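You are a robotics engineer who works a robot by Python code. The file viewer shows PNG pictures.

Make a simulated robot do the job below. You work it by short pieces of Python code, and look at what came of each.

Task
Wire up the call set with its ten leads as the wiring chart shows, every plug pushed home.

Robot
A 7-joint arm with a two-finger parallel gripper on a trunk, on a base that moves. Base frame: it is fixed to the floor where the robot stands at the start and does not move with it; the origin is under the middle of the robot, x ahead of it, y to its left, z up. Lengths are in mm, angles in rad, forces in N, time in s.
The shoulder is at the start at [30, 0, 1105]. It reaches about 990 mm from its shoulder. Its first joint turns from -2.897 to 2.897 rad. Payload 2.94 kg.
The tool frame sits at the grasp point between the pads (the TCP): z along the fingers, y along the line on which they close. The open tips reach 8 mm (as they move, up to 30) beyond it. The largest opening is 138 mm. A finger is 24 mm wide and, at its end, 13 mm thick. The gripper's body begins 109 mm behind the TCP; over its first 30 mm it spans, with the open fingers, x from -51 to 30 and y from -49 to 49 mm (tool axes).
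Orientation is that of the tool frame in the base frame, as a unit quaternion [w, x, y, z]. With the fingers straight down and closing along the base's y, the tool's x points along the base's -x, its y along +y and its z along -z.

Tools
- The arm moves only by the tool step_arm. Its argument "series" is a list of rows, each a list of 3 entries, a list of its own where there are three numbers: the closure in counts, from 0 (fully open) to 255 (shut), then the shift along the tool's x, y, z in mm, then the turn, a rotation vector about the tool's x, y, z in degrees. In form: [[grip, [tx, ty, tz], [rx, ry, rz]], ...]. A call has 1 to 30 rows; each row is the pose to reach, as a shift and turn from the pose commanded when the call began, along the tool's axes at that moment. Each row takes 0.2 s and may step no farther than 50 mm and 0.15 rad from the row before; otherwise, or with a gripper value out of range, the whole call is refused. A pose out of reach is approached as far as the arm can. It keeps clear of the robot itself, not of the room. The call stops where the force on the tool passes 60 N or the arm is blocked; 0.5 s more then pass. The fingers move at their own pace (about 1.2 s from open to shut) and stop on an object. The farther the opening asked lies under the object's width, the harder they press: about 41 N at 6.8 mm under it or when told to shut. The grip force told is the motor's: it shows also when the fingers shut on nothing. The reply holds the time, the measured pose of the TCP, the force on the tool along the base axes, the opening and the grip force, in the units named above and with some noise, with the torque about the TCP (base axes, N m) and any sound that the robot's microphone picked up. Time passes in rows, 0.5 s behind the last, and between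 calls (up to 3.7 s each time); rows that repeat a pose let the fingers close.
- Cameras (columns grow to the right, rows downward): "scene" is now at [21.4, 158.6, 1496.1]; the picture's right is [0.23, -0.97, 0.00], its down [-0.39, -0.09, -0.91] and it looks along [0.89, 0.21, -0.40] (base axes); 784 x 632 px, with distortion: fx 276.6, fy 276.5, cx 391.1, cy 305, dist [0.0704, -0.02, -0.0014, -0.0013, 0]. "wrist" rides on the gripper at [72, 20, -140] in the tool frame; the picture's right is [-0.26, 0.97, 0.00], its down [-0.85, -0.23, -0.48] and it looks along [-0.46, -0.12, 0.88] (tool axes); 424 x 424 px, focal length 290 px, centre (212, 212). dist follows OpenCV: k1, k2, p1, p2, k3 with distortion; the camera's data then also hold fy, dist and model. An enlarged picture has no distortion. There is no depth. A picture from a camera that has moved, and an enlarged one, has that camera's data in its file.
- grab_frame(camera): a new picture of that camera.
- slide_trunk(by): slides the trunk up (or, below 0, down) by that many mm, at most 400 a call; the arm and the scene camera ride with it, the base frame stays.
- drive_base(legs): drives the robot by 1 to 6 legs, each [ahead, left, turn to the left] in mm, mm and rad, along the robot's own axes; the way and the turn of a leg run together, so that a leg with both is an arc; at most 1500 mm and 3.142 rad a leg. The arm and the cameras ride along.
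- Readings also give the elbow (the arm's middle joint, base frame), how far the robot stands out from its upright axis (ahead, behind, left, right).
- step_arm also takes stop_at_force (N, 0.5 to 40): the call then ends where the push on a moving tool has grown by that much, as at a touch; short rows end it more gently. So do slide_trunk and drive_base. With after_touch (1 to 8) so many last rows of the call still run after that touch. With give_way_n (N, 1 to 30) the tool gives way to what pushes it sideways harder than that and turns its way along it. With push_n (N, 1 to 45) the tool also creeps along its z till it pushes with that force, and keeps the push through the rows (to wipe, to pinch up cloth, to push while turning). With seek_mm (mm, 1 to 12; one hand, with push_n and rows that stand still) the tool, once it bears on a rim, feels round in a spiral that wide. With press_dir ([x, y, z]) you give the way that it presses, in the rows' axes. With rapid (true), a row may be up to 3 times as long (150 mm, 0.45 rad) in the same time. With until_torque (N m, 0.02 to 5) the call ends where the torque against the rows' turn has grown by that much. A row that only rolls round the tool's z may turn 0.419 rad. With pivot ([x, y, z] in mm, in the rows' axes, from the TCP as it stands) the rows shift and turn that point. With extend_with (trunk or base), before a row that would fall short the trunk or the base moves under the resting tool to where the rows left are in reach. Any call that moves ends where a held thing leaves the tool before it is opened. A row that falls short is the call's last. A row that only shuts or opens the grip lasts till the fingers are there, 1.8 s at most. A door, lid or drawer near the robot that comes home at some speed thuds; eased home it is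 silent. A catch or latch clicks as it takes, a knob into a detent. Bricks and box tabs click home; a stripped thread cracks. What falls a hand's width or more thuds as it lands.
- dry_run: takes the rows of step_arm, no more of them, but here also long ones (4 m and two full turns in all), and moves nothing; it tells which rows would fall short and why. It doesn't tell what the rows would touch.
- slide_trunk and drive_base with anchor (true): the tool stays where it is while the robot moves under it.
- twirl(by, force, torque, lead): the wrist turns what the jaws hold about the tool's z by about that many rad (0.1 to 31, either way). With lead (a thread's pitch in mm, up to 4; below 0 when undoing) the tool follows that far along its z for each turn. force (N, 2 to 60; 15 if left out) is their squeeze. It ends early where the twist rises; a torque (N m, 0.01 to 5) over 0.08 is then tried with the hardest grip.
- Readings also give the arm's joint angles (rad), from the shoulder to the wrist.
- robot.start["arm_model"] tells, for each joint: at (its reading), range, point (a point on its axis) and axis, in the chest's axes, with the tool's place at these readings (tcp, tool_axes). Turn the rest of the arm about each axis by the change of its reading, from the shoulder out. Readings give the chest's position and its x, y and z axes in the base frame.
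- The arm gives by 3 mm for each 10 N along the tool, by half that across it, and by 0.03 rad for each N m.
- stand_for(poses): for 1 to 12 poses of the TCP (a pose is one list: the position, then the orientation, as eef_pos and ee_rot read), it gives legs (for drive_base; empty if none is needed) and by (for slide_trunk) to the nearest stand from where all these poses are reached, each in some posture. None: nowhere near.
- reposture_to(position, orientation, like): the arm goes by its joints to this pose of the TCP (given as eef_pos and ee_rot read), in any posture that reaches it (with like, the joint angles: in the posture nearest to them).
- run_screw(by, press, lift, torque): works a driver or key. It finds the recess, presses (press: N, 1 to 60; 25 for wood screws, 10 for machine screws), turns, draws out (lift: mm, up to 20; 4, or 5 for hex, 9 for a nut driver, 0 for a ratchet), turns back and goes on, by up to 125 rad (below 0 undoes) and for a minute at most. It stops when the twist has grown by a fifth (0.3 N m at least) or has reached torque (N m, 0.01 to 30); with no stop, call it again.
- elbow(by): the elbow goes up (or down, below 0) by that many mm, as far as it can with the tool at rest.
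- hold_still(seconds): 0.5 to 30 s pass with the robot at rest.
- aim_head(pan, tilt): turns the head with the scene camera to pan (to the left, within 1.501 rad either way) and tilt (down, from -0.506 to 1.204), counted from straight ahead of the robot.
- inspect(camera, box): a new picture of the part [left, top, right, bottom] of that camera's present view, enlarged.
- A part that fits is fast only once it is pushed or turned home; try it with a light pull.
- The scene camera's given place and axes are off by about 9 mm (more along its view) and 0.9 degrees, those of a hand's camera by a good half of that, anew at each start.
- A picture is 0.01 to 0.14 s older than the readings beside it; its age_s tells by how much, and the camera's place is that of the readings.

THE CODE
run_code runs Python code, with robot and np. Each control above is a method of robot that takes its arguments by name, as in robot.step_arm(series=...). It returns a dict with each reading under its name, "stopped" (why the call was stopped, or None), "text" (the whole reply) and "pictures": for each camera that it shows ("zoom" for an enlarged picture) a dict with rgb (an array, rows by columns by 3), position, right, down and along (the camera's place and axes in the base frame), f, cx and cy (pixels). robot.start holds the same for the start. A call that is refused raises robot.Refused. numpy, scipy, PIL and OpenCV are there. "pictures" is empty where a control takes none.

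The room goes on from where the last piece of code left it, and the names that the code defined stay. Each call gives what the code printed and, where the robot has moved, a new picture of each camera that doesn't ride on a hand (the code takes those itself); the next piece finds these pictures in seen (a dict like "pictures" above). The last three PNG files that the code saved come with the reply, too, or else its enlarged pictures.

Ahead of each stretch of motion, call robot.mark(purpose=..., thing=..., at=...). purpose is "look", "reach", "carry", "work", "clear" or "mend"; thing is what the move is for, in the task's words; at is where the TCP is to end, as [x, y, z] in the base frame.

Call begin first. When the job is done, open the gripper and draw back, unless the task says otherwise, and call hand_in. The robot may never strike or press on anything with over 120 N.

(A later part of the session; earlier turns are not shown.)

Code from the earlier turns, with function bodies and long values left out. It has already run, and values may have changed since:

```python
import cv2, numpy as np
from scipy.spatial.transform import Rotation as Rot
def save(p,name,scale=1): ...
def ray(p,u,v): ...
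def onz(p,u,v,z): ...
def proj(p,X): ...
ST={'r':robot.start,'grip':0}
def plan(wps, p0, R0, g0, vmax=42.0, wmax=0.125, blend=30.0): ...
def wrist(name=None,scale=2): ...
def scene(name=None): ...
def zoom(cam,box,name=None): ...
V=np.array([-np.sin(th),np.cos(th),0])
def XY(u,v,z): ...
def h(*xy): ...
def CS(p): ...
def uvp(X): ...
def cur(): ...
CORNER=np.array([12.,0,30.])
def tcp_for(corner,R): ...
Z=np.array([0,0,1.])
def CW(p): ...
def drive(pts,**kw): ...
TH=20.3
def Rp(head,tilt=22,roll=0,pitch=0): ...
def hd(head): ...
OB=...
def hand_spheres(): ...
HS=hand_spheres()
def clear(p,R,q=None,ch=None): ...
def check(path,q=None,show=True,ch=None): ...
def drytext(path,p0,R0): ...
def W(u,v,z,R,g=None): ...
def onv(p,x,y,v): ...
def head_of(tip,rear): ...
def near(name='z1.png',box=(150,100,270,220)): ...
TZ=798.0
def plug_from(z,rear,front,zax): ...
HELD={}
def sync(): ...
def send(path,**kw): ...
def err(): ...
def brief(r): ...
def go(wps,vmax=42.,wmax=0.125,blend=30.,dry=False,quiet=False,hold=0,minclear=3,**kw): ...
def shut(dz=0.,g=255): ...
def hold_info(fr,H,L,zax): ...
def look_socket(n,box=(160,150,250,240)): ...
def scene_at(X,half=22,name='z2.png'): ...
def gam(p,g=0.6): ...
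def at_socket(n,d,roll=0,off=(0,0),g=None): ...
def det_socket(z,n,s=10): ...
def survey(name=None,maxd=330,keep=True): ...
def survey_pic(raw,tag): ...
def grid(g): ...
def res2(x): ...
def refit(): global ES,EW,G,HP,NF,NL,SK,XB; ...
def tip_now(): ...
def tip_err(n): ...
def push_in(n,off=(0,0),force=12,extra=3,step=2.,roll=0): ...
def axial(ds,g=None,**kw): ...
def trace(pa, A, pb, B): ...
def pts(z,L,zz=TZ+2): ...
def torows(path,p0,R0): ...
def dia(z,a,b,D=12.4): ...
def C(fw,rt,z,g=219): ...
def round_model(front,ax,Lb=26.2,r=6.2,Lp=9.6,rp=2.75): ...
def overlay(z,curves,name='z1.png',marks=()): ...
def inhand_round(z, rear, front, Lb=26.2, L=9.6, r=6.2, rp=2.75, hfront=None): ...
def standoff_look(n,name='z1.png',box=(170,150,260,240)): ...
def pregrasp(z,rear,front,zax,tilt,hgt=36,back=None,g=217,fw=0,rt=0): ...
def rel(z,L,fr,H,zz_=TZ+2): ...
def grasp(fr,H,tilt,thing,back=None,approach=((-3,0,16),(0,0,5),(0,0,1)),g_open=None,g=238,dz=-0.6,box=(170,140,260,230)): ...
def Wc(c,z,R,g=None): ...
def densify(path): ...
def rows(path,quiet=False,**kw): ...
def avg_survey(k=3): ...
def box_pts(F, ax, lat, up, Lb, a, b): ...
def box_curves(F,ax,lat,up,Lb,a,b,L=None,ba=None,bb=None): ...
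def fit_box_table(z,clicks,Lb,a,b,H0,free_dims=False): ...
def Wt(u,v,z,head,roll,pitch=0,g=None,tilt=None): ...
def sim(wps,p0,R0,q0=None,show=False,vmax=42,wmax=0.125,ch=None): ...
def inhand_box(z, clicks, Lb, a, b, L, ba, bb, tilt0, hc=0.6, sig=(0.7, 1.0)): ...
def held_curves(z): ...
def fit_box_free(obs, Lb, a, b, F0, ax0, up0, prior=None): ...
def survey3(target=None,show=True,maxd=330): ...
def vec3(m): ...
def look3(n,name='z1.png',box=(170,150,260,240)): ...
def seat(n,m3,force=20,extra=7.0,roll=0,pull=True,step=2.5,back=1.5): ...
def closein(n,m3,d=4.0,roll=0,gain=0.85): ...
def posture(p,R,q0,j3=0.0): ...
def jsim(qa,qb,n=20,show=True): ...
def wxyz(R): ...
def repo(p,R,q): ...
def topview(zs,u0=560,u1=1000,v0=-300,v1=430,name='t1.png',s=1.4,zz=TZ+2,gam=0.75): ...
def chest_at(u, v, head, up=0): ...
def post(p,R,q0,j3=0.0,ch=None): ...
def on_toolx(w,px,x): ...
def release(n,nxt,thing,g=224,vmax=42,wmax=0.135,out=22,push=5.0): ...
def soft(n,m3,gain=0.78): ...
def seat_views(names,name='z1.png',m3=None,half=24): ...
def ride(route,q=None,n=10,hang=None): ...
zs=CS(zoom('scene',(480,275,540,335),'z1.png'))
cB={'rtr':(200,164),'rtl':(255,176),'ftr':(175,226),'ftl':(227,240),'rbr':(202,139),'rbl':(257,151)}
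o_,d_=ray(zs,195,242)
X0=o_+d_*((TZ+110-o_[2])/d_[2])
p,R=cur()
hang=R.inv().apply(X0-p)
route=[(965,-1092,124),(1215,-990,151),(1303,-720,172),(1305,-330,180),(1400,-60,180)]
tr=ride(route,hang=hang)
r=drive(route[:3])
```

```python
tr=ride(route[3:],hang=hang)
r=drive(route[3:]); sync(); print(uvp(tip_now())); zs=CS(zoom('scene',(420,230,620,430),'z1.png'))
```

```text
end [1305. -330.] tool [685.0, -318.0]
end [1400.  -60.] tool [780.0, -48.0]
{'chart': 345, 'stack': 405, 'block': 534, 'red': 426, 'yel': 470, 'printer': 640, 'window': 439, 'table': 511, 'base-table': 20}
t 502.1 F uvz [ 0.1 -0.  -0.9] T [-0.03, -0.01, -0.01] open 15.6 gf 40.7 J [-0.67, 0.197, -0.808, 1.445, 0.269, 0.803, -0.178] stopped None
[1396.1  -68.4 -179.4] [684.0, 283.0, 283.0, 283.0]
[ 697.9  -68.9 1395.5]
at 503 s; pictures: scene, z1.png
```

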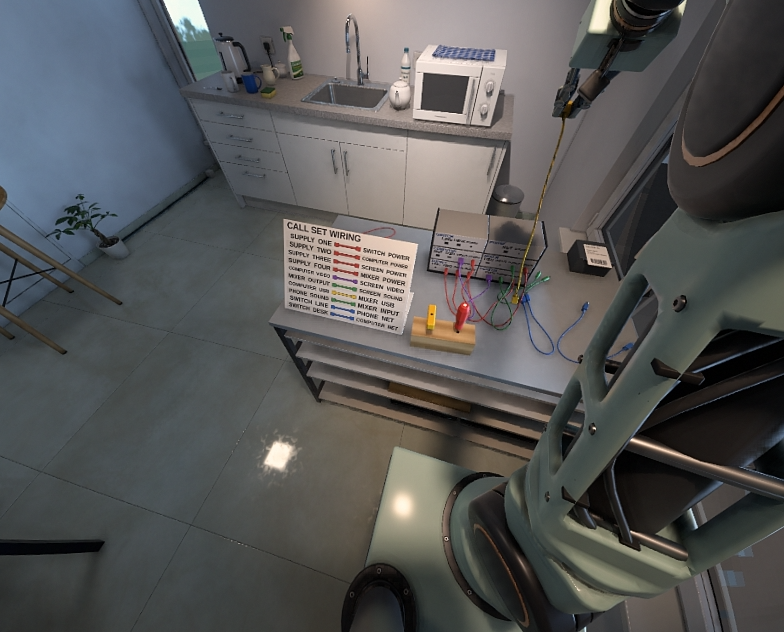

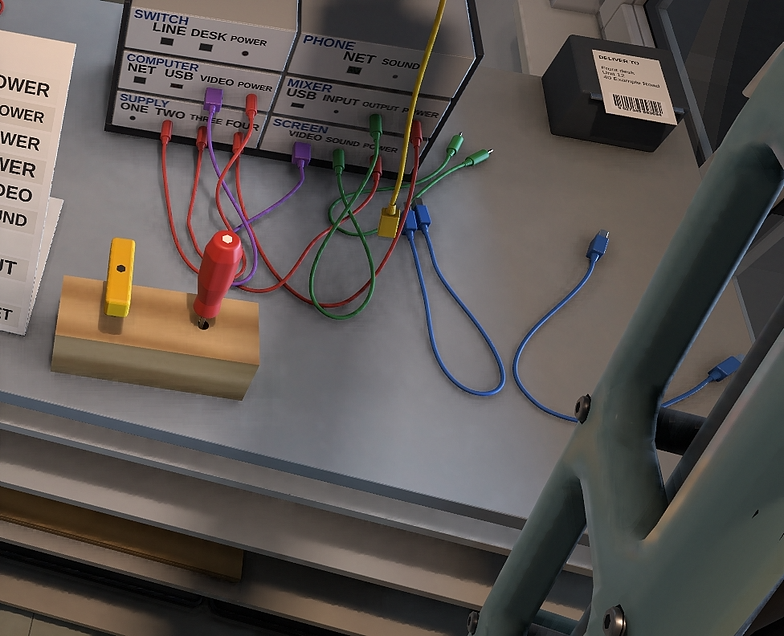

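```python
lay=[Wt(815,45,TZ+565,203,0,20),Wt(845,74,TZ+510,208,0,20),Wt(847,76,TZ+482,208,0,20),Wt(818,40,TZ+456,212,0,18),Wt(730,-85,TZ+300,210,0,9),Wt(648,-195,TZ+175,192,0,1),at_socket('CO_USB',18,off=(0,26)),at_socket('CO_USB',9)]
o=sim(lay+[at_socket('CO_USB',-16)],*ST['cmd'],vmax=28,show=5); print(o)
if o['lim']>0.15:
    robot.mark(purpose='carry',thing='yellow plug to COMPUTER USB, laying its lead out',at=list(lay[-1][0]))
    go(lay,vmax=26,blend=20,hold=2); z,m3=look3('CO_USB'); wrist('w1.png'); zoom('scene',(480,270,640,430),'z2.png')
```

```text
0 [-0.64  0.17 -0.8   1.48  0.3   0.8  -0.26] elbow [1284.  -98. 1576.] wrist [ 936.  -51. 1600.]
5 [-0.38  0.05 -0.85  1.64  0.64  1.01 -1.02] elbow [1320.  -58. 1584.] wrist [1006.  102. 1583.]
10 [-0.2   0.16 -0.91  1.81  0.9   1.11 -1.56] elbow [1284.  -56. 1577.] wrist [1029.  171. 1494.]
15 [-0.31  0.35 -0.81  1.83  0.99  0.93 -1.52] elbow [1221.  -89. 1556.] wrist [ 946.   85. 1422.]
20 [-0.43  0.59 -0.72  1.74  1.07  0.77 -1.35] elbow [1156. -139. 1510.] wrist [ 872.  -15. 1343.]
25 [-0.6   0.92 -0.77  1.48  1.04  0.72 -0.82] elbow [1105. -218. 1425.] wrist [ 801. -138. 1268.]
30 [-0.59  1.28 -0.83  1.07  1.03  0.77 -0.32] elbow [1061. -243. 1306.] wrist [ 736. -205. 1176.]
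{'n': 32, 'lim': 0.74, 'dq': 0.16, 'tot': 8.5, 'em': 0.0, 'cl': {'chart': (52, 'cam', 29)}, 'q': array([-0.56,  1.31, -0.84,  0.99,  1.02,  0.8 , -0.29]), 'elbow': array([1055., -237., 1296.])}
rows 35 clear {'chart': (52, 'cam', 31), 'stack': (30, 'finger', 32)} limit margin 0.74 ikerr 0.000 q end [-0.62  1.24 -0.82  1.15  1.04  0.74 -0.36] elbow [1068.7 -250.2 1318.4]
t 510.9 F uvz [-0.2 -0.2  0.4] T [0.0, 0.01, 0.02] open 15.6 gf 40.9 J [-0.623, 1.246, -0.826, 1.15, 1.038, 0.745, -0.356] stopped None
   >> mean force: [-0.45, -0.31, -0.26]
panel offset fwd,left,up [-1.19 -0.85 -1.95] {'MI_USB': 0.07, 'ONE': 0.08}
tip vs socket [-8.65  1.93 -0.57]
at 511 s; pictures: scene, z1.png, w1.png, z2.png
```

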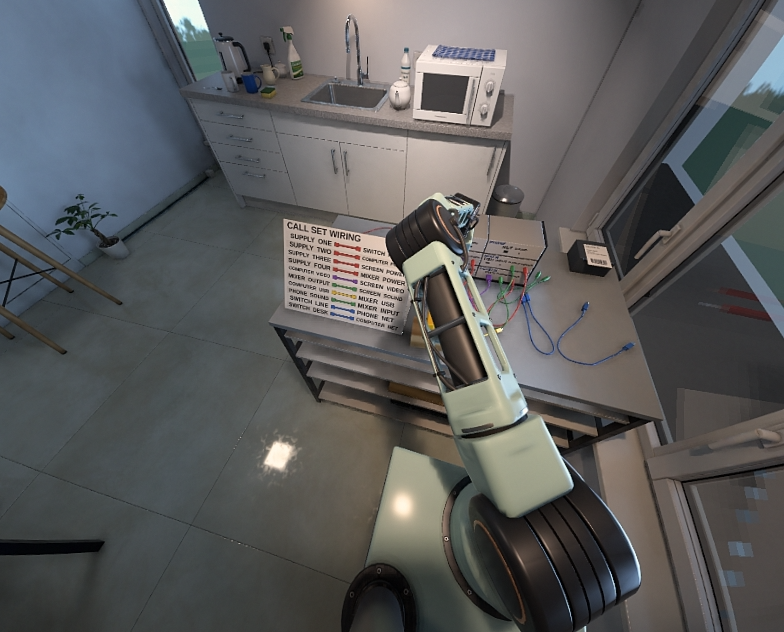

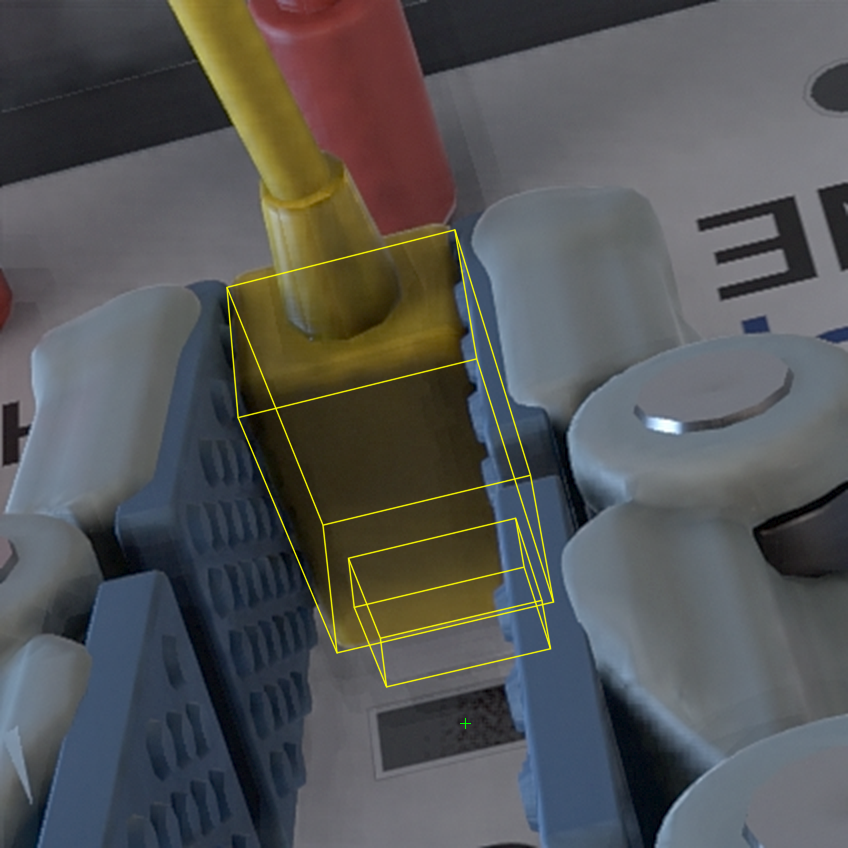

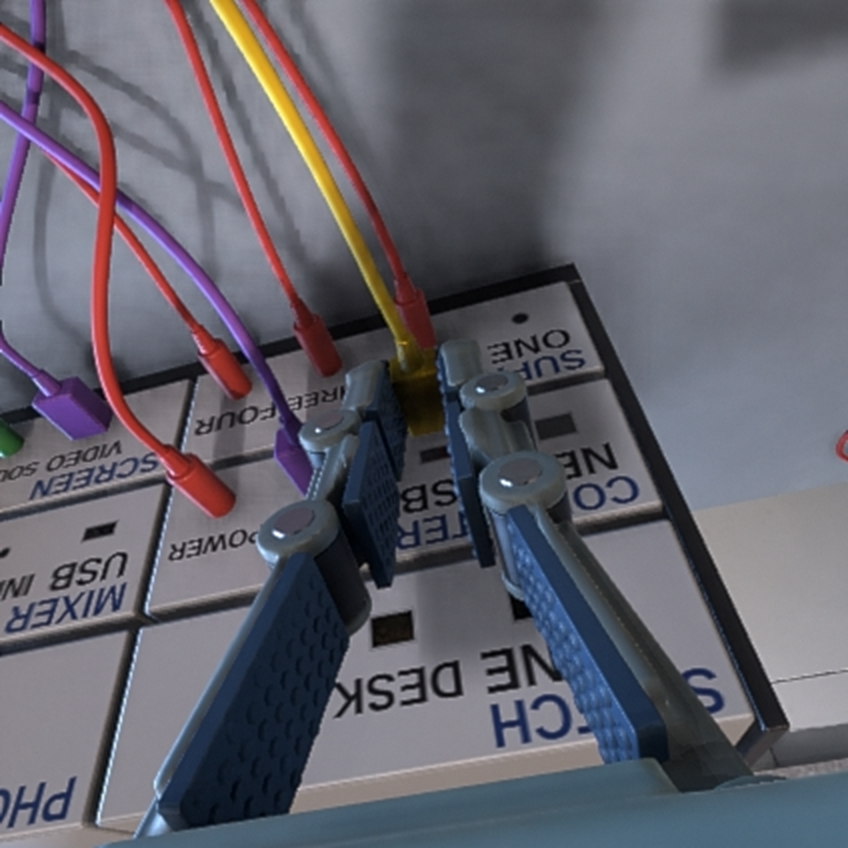

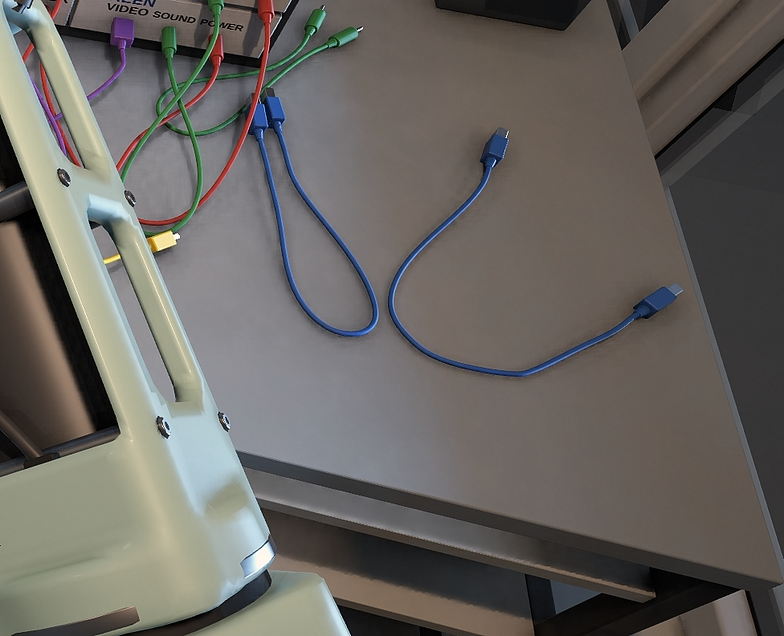

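```python
inhand_box(z,{'rbr':(230,274),'rbl':(451,219),'rtr':(240,406),'ftr':(340,650)},24.7,15.6,12.2,9.5,12.4,4.7,19.5,hc=-0.2,sig=(0.4,2.0))
m3=survey3(); print(tip_err('CO_USB')-m3)
z,m3=closein('CO_USB',m3,d=3.5,gain=0.7)
if np.abs((tip_err('CO_USB')-m3)[1:]).max()<1.6:
    ok=seat('CO_USB',soft('CO_USB',m3),force=22,back=1.0); seat_views(['CO_USB','TWO'],'z2.png')
```

```text
front in tool [-13.46   0.27  32.58] tilt 19.9 corner behind front 24.8, above bottom -0.1 res [-0.7  1.2  1.7  0.3 -0.8 -0.5 -0.8 -0.7  0.2  0.2  0.9]
panel offset fwd,left,up [-1.19 -0.85 -1.95] {'MI_USB': 0.07, 'ONE': 0.08}
[-9.3464  1.9283 -0.0022]
panel offset fwd,left,up [-1.6  -0.34  0.43] {'MI_USB': 0.11, 'ONE': 0.12}
tip vs socket [-3.57  0.17  1.19]
t 514.0 F uvz [11.9 -0.4  0.7] T [0.11, -0.25, 0.04] open 15.6 gf 40.9 J [-0.548, 1.318, -0.843, 0.956, 0.993, 0.859, -0.262] stopped None
   >> heard: snap
pushed: tip [ 9.43 -0.57 -1.26] SNAP
t 514.9 F uvz [-3.2 -0.4 -2.9] T [-0.01, -0.04, 0.04] open 15.6 gf 40.5 J [-0.564, 1.297, -0.833, 1.005, 1.002, 0.817, -0.288] stopped None
pulled: tip [10.13  0.41 -2.83] force along 3.3 
panel offset fwd,left,up [-1.19  0.5  -1.  ] {'MI_USB': 0.14, 'ONE': 0.15}
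at 515 s; pictures: scene, z1.png, z2.png
```

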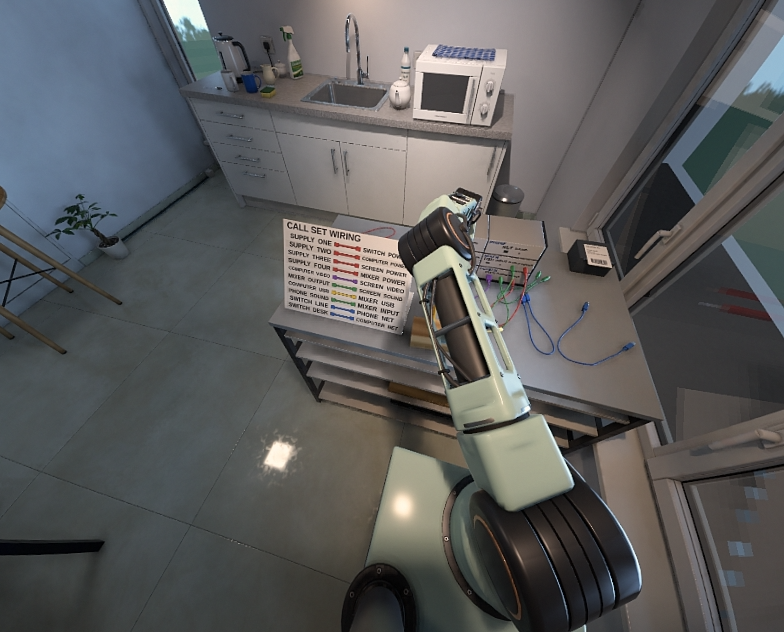

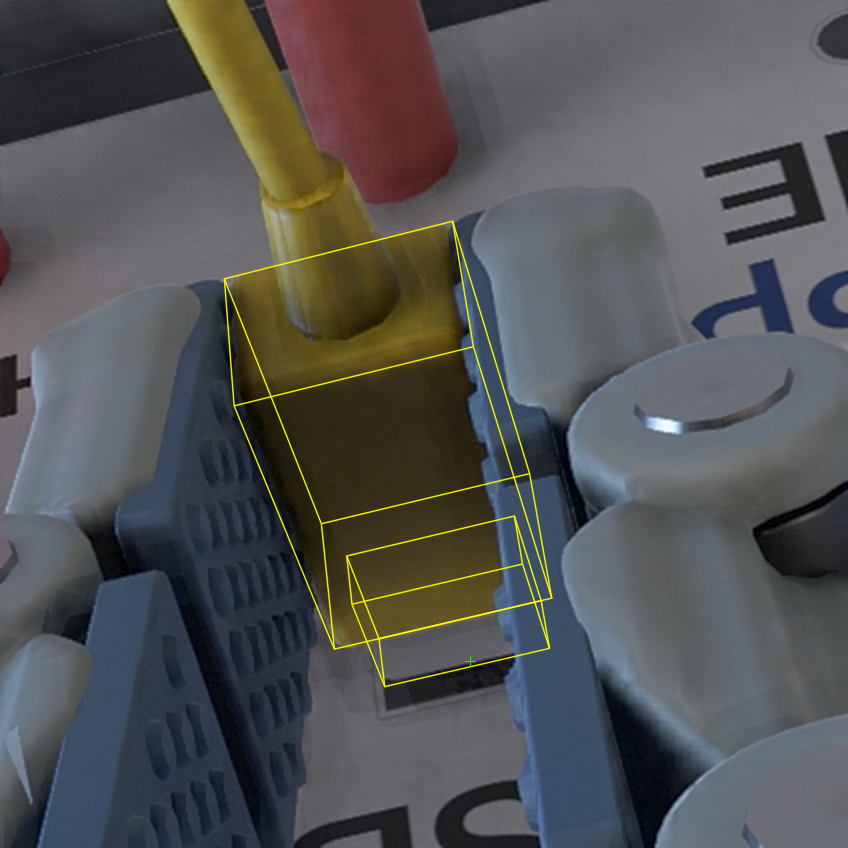

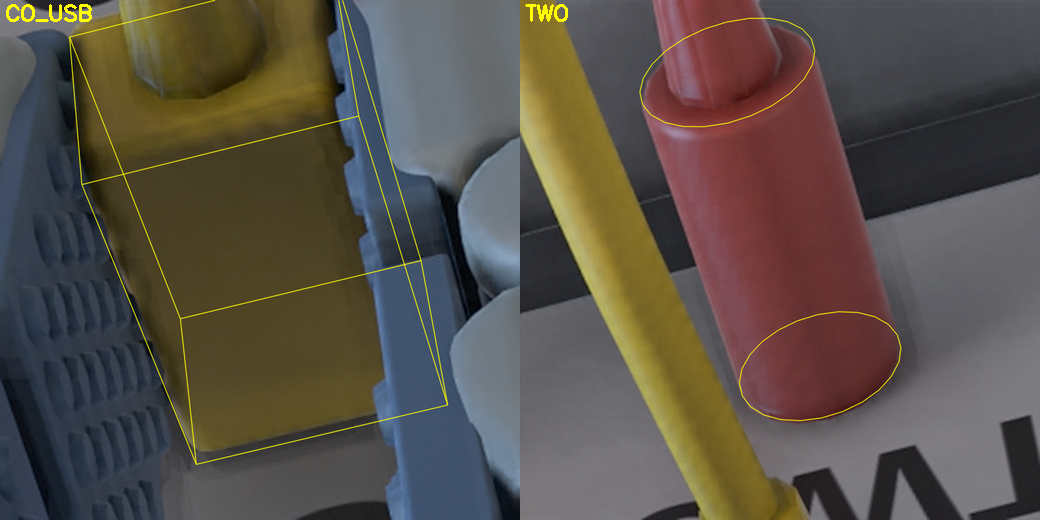

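```python
s=robot.grab_frame(camera='scene'); w=robot.grab_frame(camera='wrist')
from PIL import Image
Image.fromarray(s['pictures']['scene']['rgb']).resize((1568,1264)).save('a.png')
Image.fromarray(w['pictures']['wrist']['rgb']).resize((848,848)).save('b.png')
print(s['text'][:1500])
```

```text
taken
at 515 s; pictures: a.png, b.png
```

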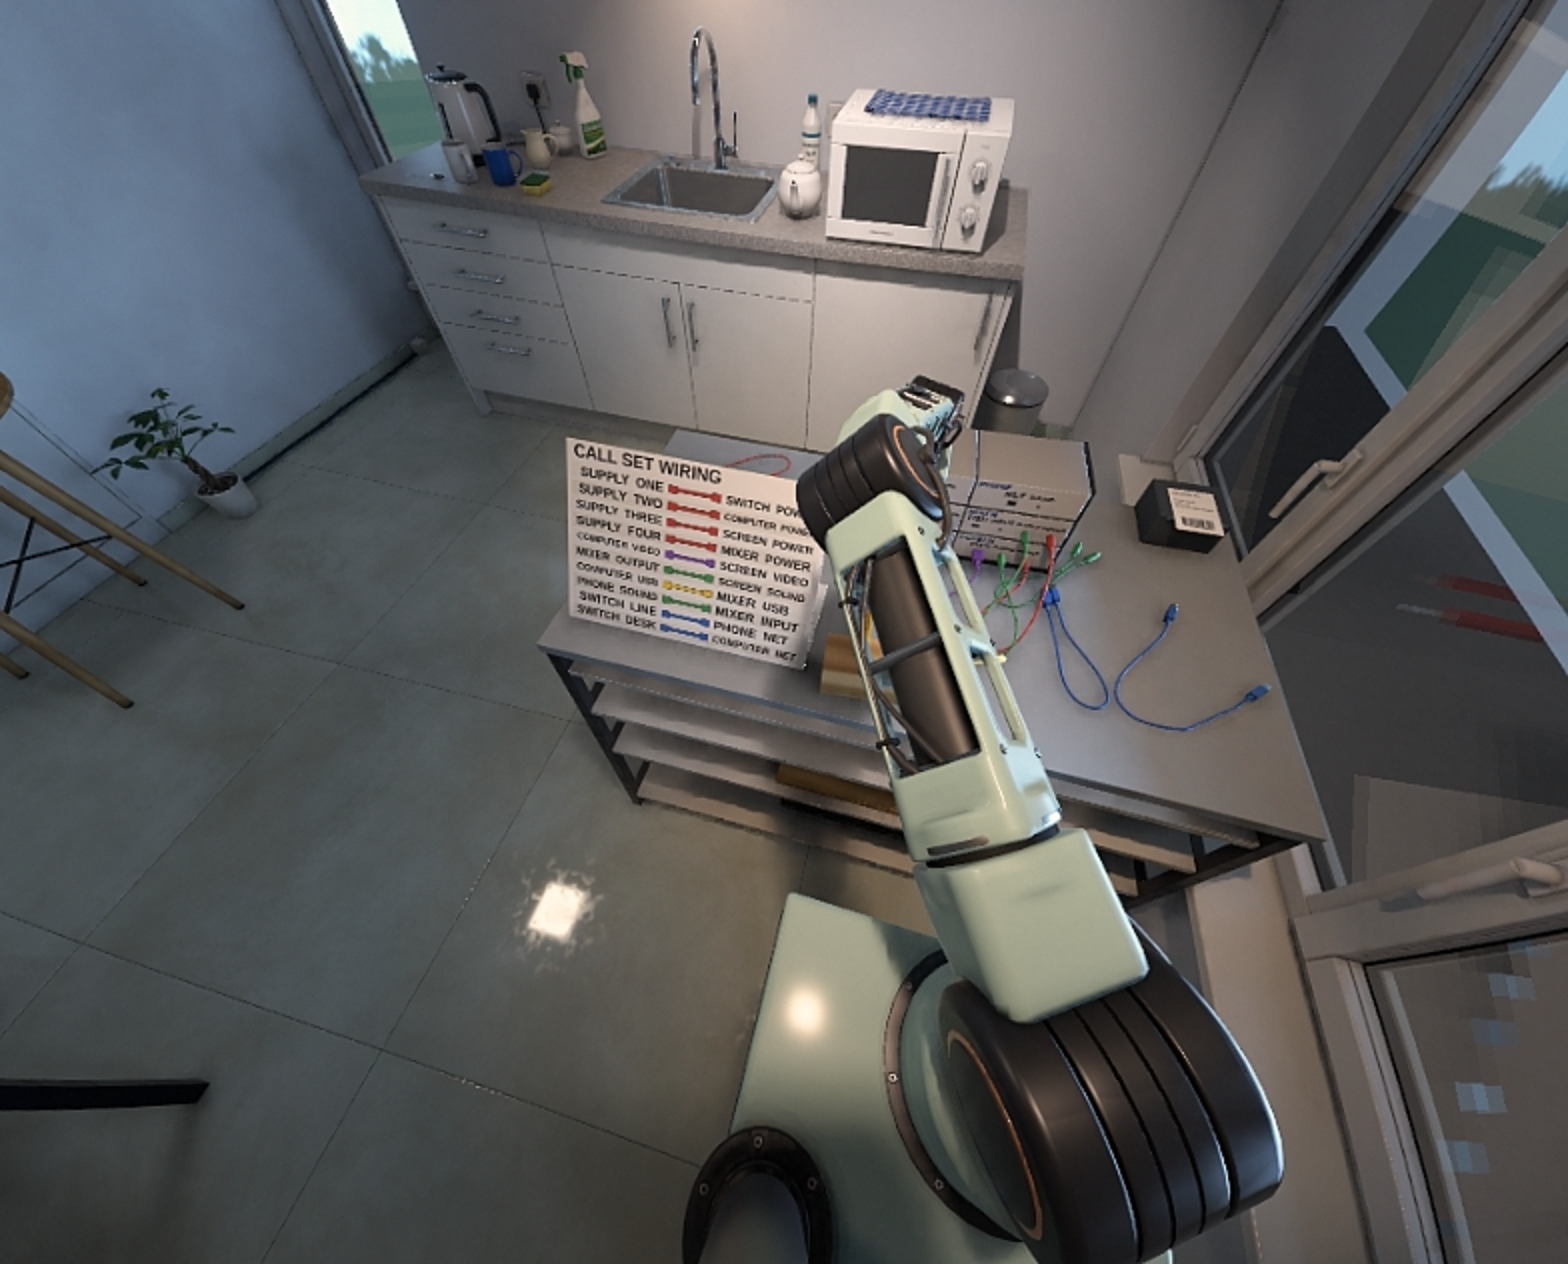

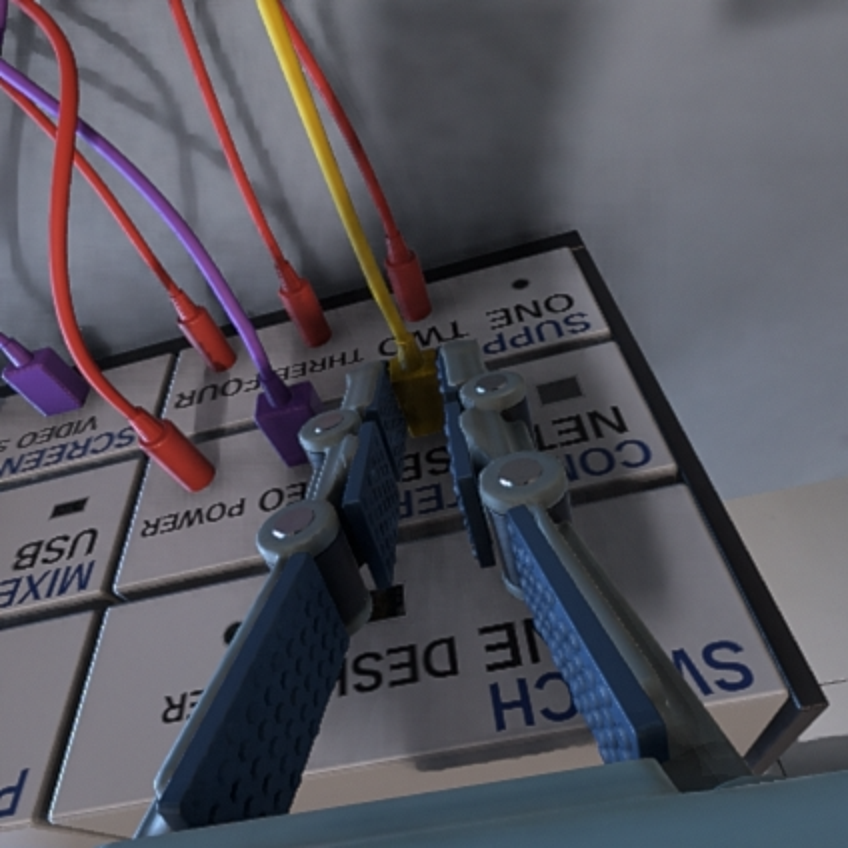

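```python
z=CS(zoom('scene',[455,260,575,360])); save(z,'a.png')
print(z['rgb'].shape)
```

```text
(636, 784, 3)
at 515 s; pictures: a.png
```

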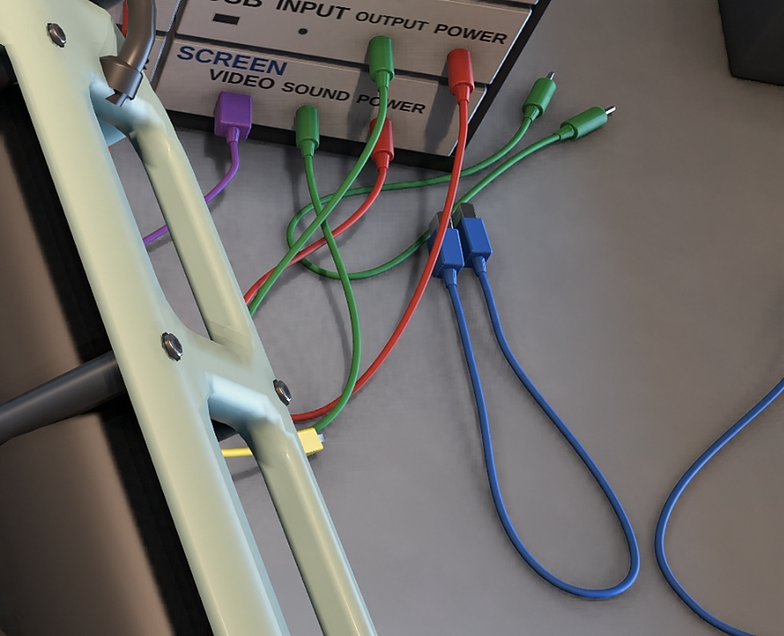

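```python
z2=CS(zoom('scene',[485,317,515,341])); save(z2,'a.png')
print(z2['rgb'].shape)
for xy in [(222,452),(250,452),(300,440),(325,438)]:
    print(uvp(onz(z,*xy,TZ+6)))
print(OB.keys() if isinstance(OB,dict) else type(OB))
print(uvp(cur()[0]), ST['r']['joint angles'])
```

```text
(636, 784, 3)
[830.3 -37.2 804. ]
[826.2 -23.  804. ]
[811.2   2.1 804. ]
[806.2  14.8 804. ]
dict_keys(['chart', 'stack', 'block', 'red', 'yel', 'printer', 'window'])
[ 633.2 -209.6  920.6] [-0.564, 1.297, -0.833, 1.005, 1.002, 0.817, -0.288]
at 515 s; pictures: a.png
```

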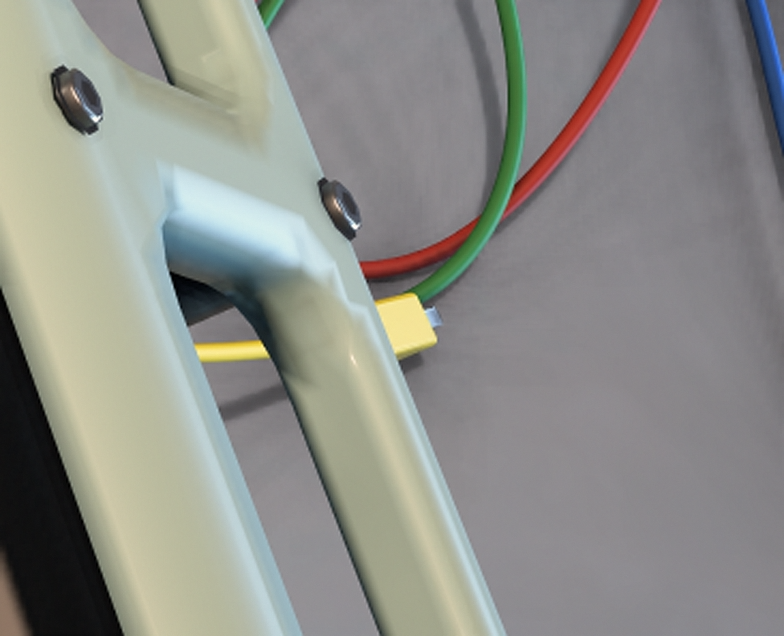

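```python
nxt=[W(668,-195,965,Rp(170,20),212),W(770,-60,945,Rp(135,20),205),W(815,-8,TZ+75,Rp(118,20),203)]
pc,Rc=ST['cmd']
print(sim(nxt,pc-Rc.apply([0,0,22]),Rc))
r=release('CO_USB',nxt,'free end of the yellow lead',g=212,push=6.0)
w=wrist('b.png')
z=CS(zoom('scene',[425,250,545,350])); save(z,'a.png')
```

```text
{'n': 11, 'lim': 0.83, 'dq': 0.1, 'tot': 2.5, 'em': 0.0, 'cl': {'chart': (48, 'cam', 1), 'red': (8, 'cam', 10)}, 'q': array([-0.76,  1.22, -1.06,  1.74,  1.11,  0.7 ,  0.39]), 'elbow': array([1096., -284., 1332.])}
rows 17 clear {'chart': (49, 'cam', 6), 'stack': (5, 'finger', 0), 'red': (8, 'cam', 15)} limit margin 0.74 ikerr 0.000 q end [-0.76  1.22 -1.06  1.74  1.11  0.7   0.39] elbow [1095.9 -284.3 1331.7]
t 519.4 F uvz [0.5 0.1 0.6] T [-0.03, 0.04, 0.02] open 27.2 gf 0.1 J [-0.763, 1.23, -1.059, 1.731, 1.121, 0.709, 0.393] stopped None
(array([ 1.1, -2.1, -0.9]), array([-0.2 ,  0.01,  0.02]))
at 519 s; pictures: scene, b.png, a.png
```

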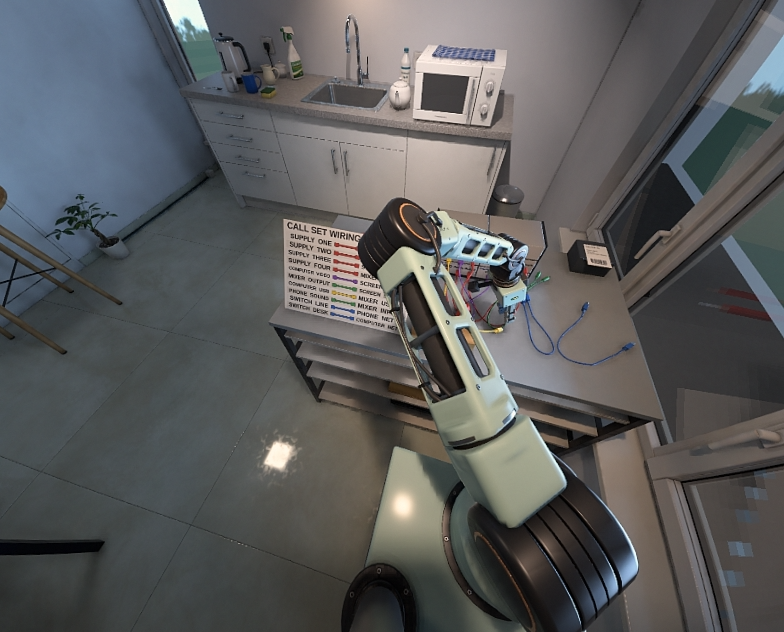

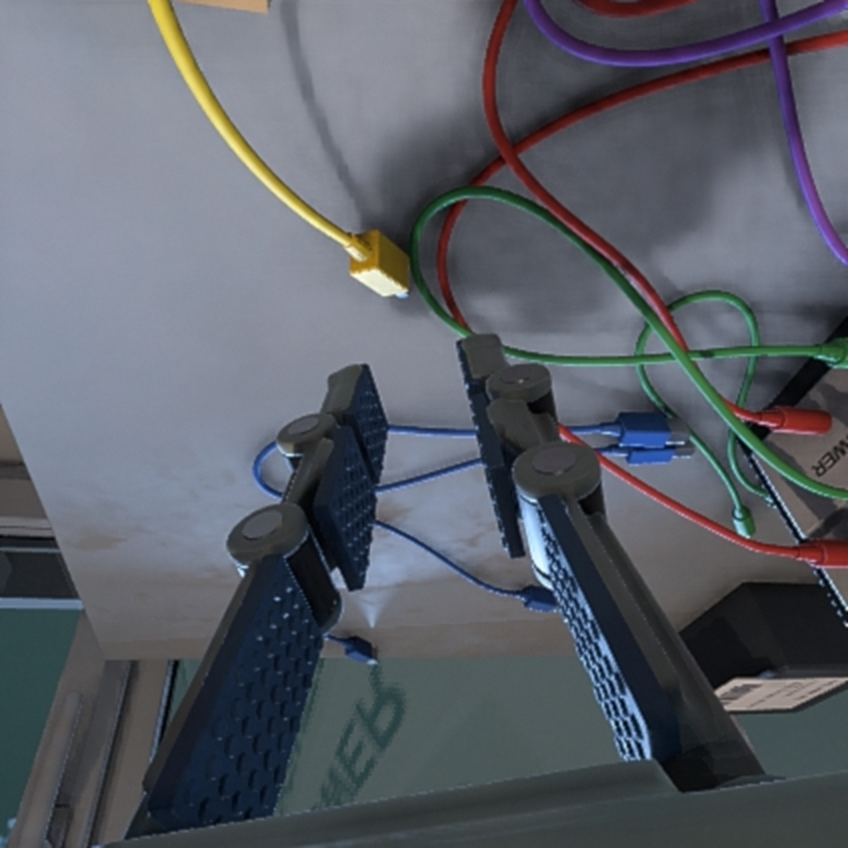

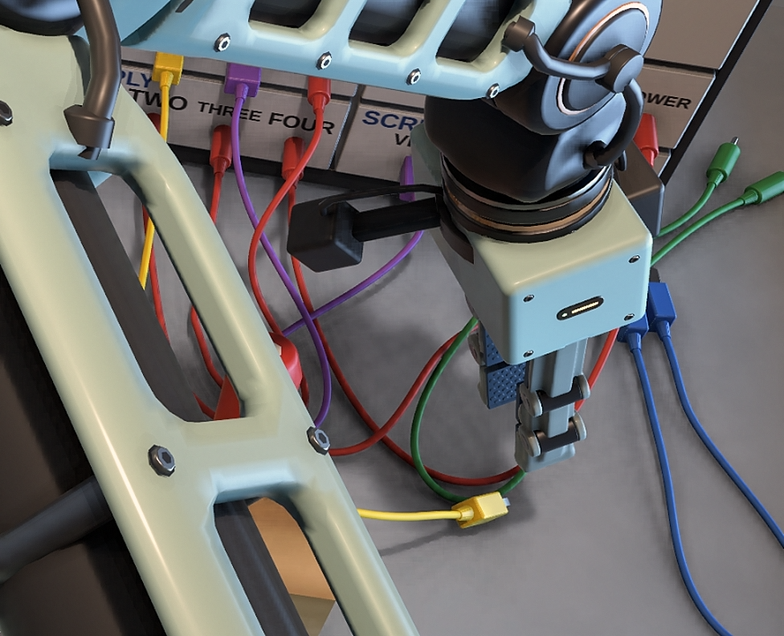

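```python
zw=near('z1.png',(160,102,220,162))
zs=CS(zoom('scene',[486,319,510,339])); save(zs,'a.png'); print(zs['rgb'].shape)
```

```text
(636, 784, 3)
at 519 s; pictures: z1.png, a.png
```

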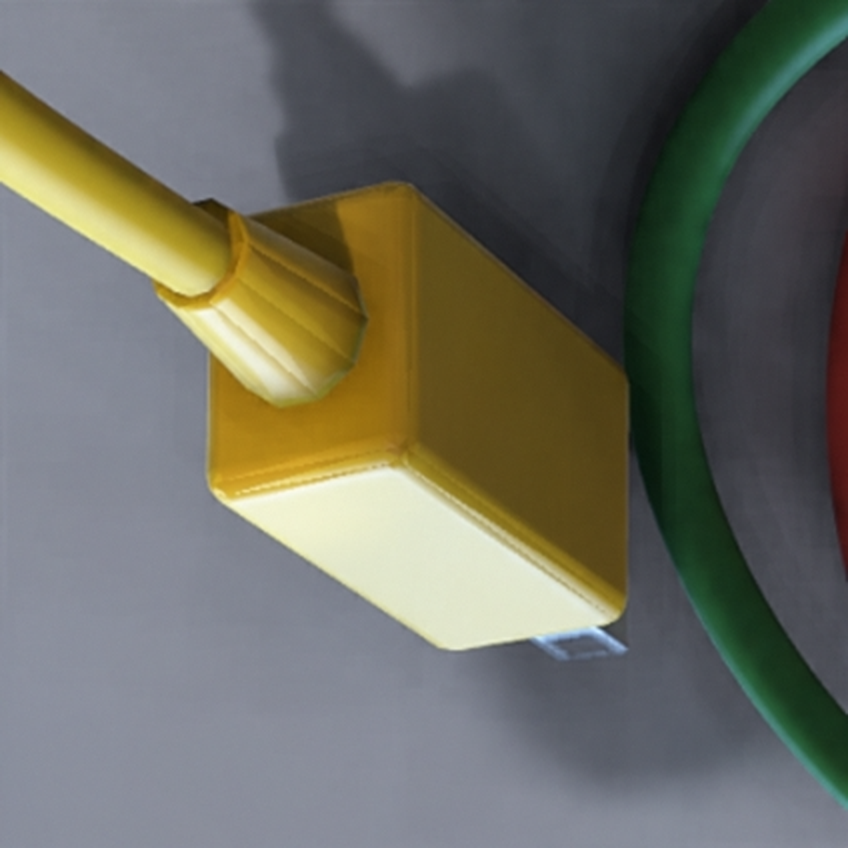

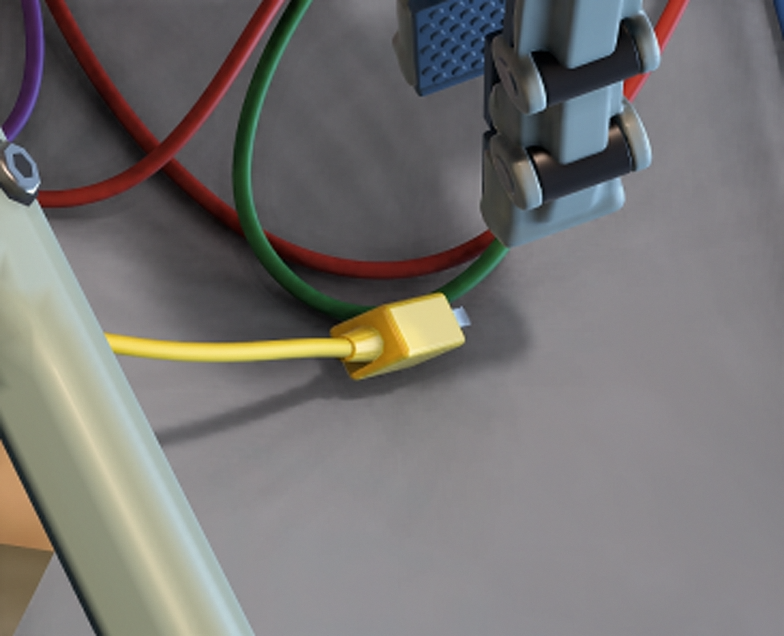

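```python
cw={'rtl':h(405,457),'rtr':h(208,497),'rbl':h(412,180),'ftl':h(629,619),'ftr':h(445,655),'fbl':h(630,374)}
f_,l_=hd(130); ax0=f_*0.85-Z*0.5
m=fit_box_free([(zw,cw)],24.7,12.2,15.6,XY(812,2,TZ+12),ax0,Z)
m2=fit_box_free([(zw,cw)],24.7,15.6,12.2,XY(812,2,TZ+12),ax0,Z)
P=box_pts(*m); print({k:uvp(v) for k,v in P.items()})
print('tip low',uvp(m[0]+m[1]*9.5-m[3]*6.2))
cs={'rtl':(390,305),'rtr':(408,360),'ftl':(443,292),'ftr':(466,342),'rbl':(330,326),'rbr':(353,380)}
print({k:(proj(zs,P[k])-cs[k]).round() for k in cs})
overlay(zw,box_curves(*m,9.5,4.7,12.4),'z1.png')
```

```text
front [812.2   8.6 801. ] ax [-0.66  0.61 -0.43] up [-0.04  0.55  0.84] rms 1.0
front [812.1   9.8 800. ] ax [-0.69  0.58 -0.44] up [-0.09  0.53  0.84] rms 10.7
{'rtl': array([823.7,  -5.7, 820.3]), 'rtr': array([832.8,   1.3, 816.2]), 'rbl': array([824.4, -14.3, 807.3]), 'rbr': array([833.5,  -7.3, 803.2]), 'ftl': array([807.3,   9.4, 809.6]), 'ftr': array([816.4,  16.3, 805.5]), 'fbl': array([808. ,   0.8, 796.6]), 'fbr': array([817.1,   7.8, 792.5])}
tip low [806.2  11.  791.8]
{'rtl': array([ 5., 14.]), 'rtr': array([12., 11.]), 'ftl': array([10., 10.]), 'ftr': array([12., 11.]), 'rbl': array([ 7., 19.]), 'rbr': array([ 9., 17.])}
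at 519 s; pictures: z1.png
```

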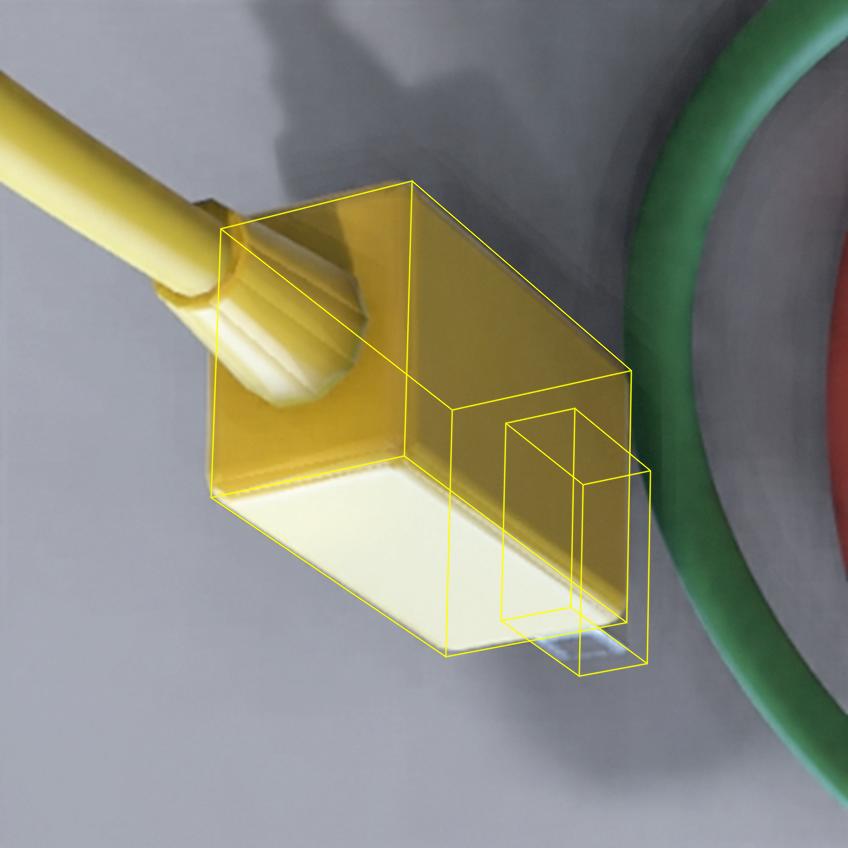

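```python
o=zw['position']; P=box_pts(*m); low=min(min(v[2] for v in P.values()),min(v[2] for v in box_pts(m[0]+m[1]*9.5,m[1],m[2],m[3],9.5,4.7,12).values()))
k=(o[2]-TZ)/(o[2]-low); Fy=o+(m[0]-o)*k; axy,laty,upy=m[1:4]; print('k',k,'front',uvp(Fy))
Rpl=Rot.from_matrix(np.c_[axy,laty,upy]); e=Rpl.as_euler('ZYX',degrees=True); print('head',e[0]-TH,'pitch',-e[1],'roll',e[2])
Cy=Fy-axy*12.35
q0=np.array(ST['r']['joint angles'])
for H,ro,t in [(137,20,50),(137,20,58),(147,20,58),(155,20,58),(155,20,62),(160,20,62),(150,28,60)]:
    Rq=Rp(H,0,ro,-25)*Rot.from_quat([0,1,0,0]).inv(); ax_,up_=Rq.apply([1,0,0]),Rq.apply([0,0,1])
    R=Rp(H,t,ro,-25); c=Cy+ax_*(12.35-20)+up_*(-7.8+1.5); p=tcp_for(c,R)
    q,e_=post(p,R,q0,q0[2]); print(H,ro,t,'corner',uvp(c),{k:v for k,v in clear(p,R,q).items() if v[0]<60},q.round(2),round(e_,3))
# green cable beside the plug
print([uvp(onz(zw,*h(*xy),TZ+2.2)).tolist() for xy in [(800,20),(700,140),(660,280),(670,450),(730,620),(820,750)]])
print(HS.round())
for k in ('block','red','yel'): 
    A=np.array([uvp(x) for x in OB[k]]); print(k,A.min(0),A.max(0))
```

```text
k 0.9685517390901708 front [813.5   4.5 807.6]
head 137.4659838660807 pitch -25.666445988225764 roll 22.103721290514592
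137 20 50 corner [827.1 -11.1 810.8] {'block': (53, 'finger'), 'red': (-3, 'cam'), 'table': (30, 'finger')} [-0.83  1.45 -1.06  2.05  2.27  0.82 -0.58] 0.0
137 20 58 corner [827.1 -11.1 810.8] {'block': (42, 'cam'), 'red': (-9, 'cam'), 'table': (29, 'finger')} [-0.97  1.54 -1.07  2.09  2.43  0.72 -0.56] 0.0
147 20 58 corner [828.5 -10.  810.8] {'block': (43, 'finger'), 'red': (17, 'cam'), 'table': (29, 'finger')} [-0.91  1.54 -1.07  2.12  2.52  0.88 -0.82] 0.0
155 20 58 corner [829.4  -9.  810.8] {'block': (46, 'finger'), 'red': (39, 'cam'), 'table': (29, 'finger')} [-0.85  1.54 -1.06  2.13  2.54  1.01 -1.  ] 0.0
155 20 62 corner [829.4  -9.  810.8] {'block': (41, 'finger'), 'red': (39, 'cam'), 'table': (28, 'finger')} [-0.92  1.62 -1.07  2.16  2.65  1.   -0.97] 0.0
160 20 62 corner [829.8  -8.3 810.8] {'block': (43, 'finger'), 'red': (52, 'cam'), 'table': (28, 'finger')} [-0.87  1.62 -1.07  2.16  2.66  1.08 -1.08] 0.0
150 28 60 corner [828.3 -10.3 811.2] {'block': (44, 'cam'), 'red': (29, 'cam'), 'table': (25, 'finger')} [-0.91  1.63 -1.07  2.16  2.68  1.03 -0.8 ] 0.0
[[804.5, -23.7, 800.2], [808.2, -15.9, 800.2], [808.4, -7.2, 800.2], [805.3, 3.4, 800.2], [798.9, 14.3, 800.2], [791.0, 22.6, 800.2]]
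[[ -22.  -41. -117.    9.]
 [  22.  -41. -117.    9.]
 [ -22.  -20. -117.    9.]
 [  22.  -20. -117.    9.]
 [ -22.    0. -117.    9.]
 [  22.    0. -117.    9.]
 [ -22.   20. -117.    9.]
 [  22.   20. -117.    9.]
 [ -22.   41. -117.    9.]
 [  22.   41. -117.    9.]
 [ -22.  -41. -140.    9.]
 [  22.  -41. -140.    9.]
 [ -22.  -20. -140.    9.]
 [  22.  -20. -140.    9.]
 [ -22.    0. -140.    9.]
 [  22.    0. -140.    9.]
 [ -22.   20. -140.    9.]
 [  22.   20. -140.    9.]
 [ -22.   41. -140.    9.]
 [  22.   41. -140.    9.]
 [ -22.  -41. -165.    9.]
 [  22.  -41. -165.    9.]
 [ -22.  -20. -165.    9.]
 [  22.  -20. -165.    9.]
 [ -22.    0. -165.    9.]
 [  22.    0. -165.    9.]
 [ -22.   20. -165.    9.]
 [  22.   20. -165.    9.]
 [ -22.   41. -165.    9.]
 [  22.   41. -165.    9.]
 [ -22.  -41. -187.    9.]
 [  22.  -41. -187.    9.]
 [ -22.  -20. -187.    9.]
 [  22.  -20. -187.    9.]
 [ -22.    0. -187.    9.]
 [  22.    0. -187.    9.]
 [ -22.   20. -187.    9.]
 [  22.   20. -187.    9.]
 [ -22.   41. -187.    9.]
 [  22.   41. -187.    9.]
 [ -42.  -20. -118.   10.]
 [ -42.    0. -118.   10.]
 [ -42.   20. -118.   10.]
 [ -42.  -20. -140.   10.]
 [ -42.    0. -140.   10.]
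 [ -42.   20. -140.   10.]
 [ -42.  -20. -165.   10.]
 [ -42.    0. -165.   10.]
 [ -42.   20. -165.   10.]
 [   0.    0. -205.   44.]
 [   0.    0. -235.   48.]
 [  84.   23. -150.   30.]
 [  55.   15. -170.   18.]
 [   0.  -22.  -12.   17.]
 [   0.  -24.  -48.   18.]
 [   0.  -28.  -80.   17.]
 [   0.   22.  -12.   17.]
 [   0.   24.  -48.   18.]
 [   0.   28.  -80.   17.]]
block [ 874. -277.  798.] [952. -76. 856.]
red [ 886. -157.  850.] [ 914. -129.  996.]
yel [ 865. -238.  850.] [ 955. -212.  937.]
at 519 s; pictures: none, as the robot has not moved
```

```python
Hy,roy,ty=151,19,57
def gpose(C,H,ro,pit,t,Lb,b,back,dz,g,retr=0):
    Rq=Rp(H,0,ro,pit)*Rot.from_quat([0,1,0,0]).inv(); ax_,up_=Rq.apply([1,0,0]),Rq.apply([0,0,1])
    R=Rp(H,t,ro,pit); c=C+ax_*(Lb/2-back)+up_*(-b/2+dz); return (tcp_for(c,R)-R.apply([0,0,retr]),R,g)
pre=gpose(Cy,Hy,roy,-25,ty,24.7,15.6,20,1.5,203,retr=26)
pc,Rc=ST['cmd']
wps=[W(828,-6,TZ+58,Rp(138,26,10),203),pre]
print(sim(wps,pc,Rc))
fin=gpose(Cy,Hy,roy,-25,ty,24.7,15.6,20,1.5,203)
# look ahead to the socket
tipl=Rp(0,ty).inv().apply([0,0,0])
HB=dict(HELD); t=np.radians(ty); ax=np.array([-np.cos(t),0,np.sin(t)]); up=np.array([-np.sin(t),0,-np.cos(t)])
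HELD.update(tip=CORNER+ax*(20+9.5)+up*(7.8-1.5),tilt=ty,ax=ax,up=up,dims=(24.7,12.2,15.6,9.5,4.7,12.4))
car=[Wt(800,0,860,158,35,-22),Wt(720,-45,915,175,75,-5),at_socket('MI_USB',30,90,off=(0,5)),at_socket('MI_USB',9,90),at_socket('MI_USB',-9.5,90)]
print(sim(wps+[fin]+car,pc,Rc,show=3))
```

```text
{'n': 6, 'lim': 0.33, 'dq': 0.54, 'tot': 5.8, 'em': 0.0, 'cl': {'red': (-17, 'cam', 1)}, 'q': array([-0.71,  1.21, -0.87,  2.19,  2.54,  0.75, -1.28]), 'elbow': array([1089., -274., 1333.])}
0 [-0.75  1.19 -1.02  1.79  1.18  0.62  0.26] elbow [1099. -281. 1343.] wrist [ 874.  -85. 1157.]
3 [-0.63  1.04 -0.8   2.08  2.2   0.46 -1.09] elbow [1092. -240. 1386.] wrist [ 961.  -50. 1120.]
6 [-0.61  1.21 -0.86  2.19  2.57  0.95 -1.31] elbow [1070. -247. 1332.] wrist [1013.   -5. 1083.]
9 [-0.4   1.22 -0.78  2.16  2.59  1.35 -1.33] elbow [1037. -182. 1325.] wrist [1026.   51. 1062.]
12 [-0.19  1.32 -0.65  1.98  2.61  1.65 -1.29] elbow [1013. -118. 1287.] wrist [1012.   87. 1002.]
15 [-0.01  1.54 -0.5   1.43  2.59  1.68 -1.08] elbow [1004.  -55. 1208.] wrist [911. 107. 910.]
{'n': 18, 'lim': 0.24, 'dq': 0.58, 'tot': 10.1, 'em': 0.0, 'cl': {'red': (-17, 'cam', 1), 'block': (57, 'cam', 15), 'table': (37, 'j6', 17)}, 'q': array([ 0.03,  1.61, -0.48,  1.19,  2.6 ,  1.56, -0.99]), 'elbow': array([1007.,  -43., 1180.])}
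at 519 s; pictures: none, as the robot has not moved
```

```python
for wps in ([W(818,12,TZ+66,Rp(135,19,8),203),W(828,4,TZ+50,Rp(149,26,16),203),pre],[W(822,14,TZ+62,Rp(142,20,12),203),pre]):
    print(sim(wps,pc,Rc))
    path=plan(wps,pc,Rc,203,30,0.11); print([clear(p,R)['red'][0] for p,R,g in path])
print(clear(pc,Rc))
```

```text
{'n': 8, 'lim': 0.25, 'dq': 0.46, 'tot': 5.9, 'em': 0.0, 'cl': {'red': (-1, 'cam', 1)}, 'q': array([-0.59,  1.09, -0.73,  2.19,  2.62,  0.67, -1.5 ]), 'elbow': array([1078., -234., 1368.])}
[1, -2, 9, 21, 29, 43, 48, 41, 39]
{'n': 7, 'lim': 0.25, 'dq': 0.44, 'tot': 5.9, 'em': 0.0, 'cl': {'red': (-3, 'cam', 1)}, 'q': array([-0.6 ,  1.1 , -0.74,  2.19,  2.61,  0.67, -1.48]), 'elbow': array([1079., -237., 1366.])}
[0, -4, 6, 20, 34, 34, 36, 39]
{'chart': (151, 'cam'), 'stack': (179, 'palm'), 'block': (89, 'finger'), 'red': (8, 'cam'), 'yel': (83, 'cam'), 'printer': (377, 'finger'), 'window': (433, 'finger'), 'table': (102, 'finger')}
at 519 s; pictures: none, as the robot has not moved
```

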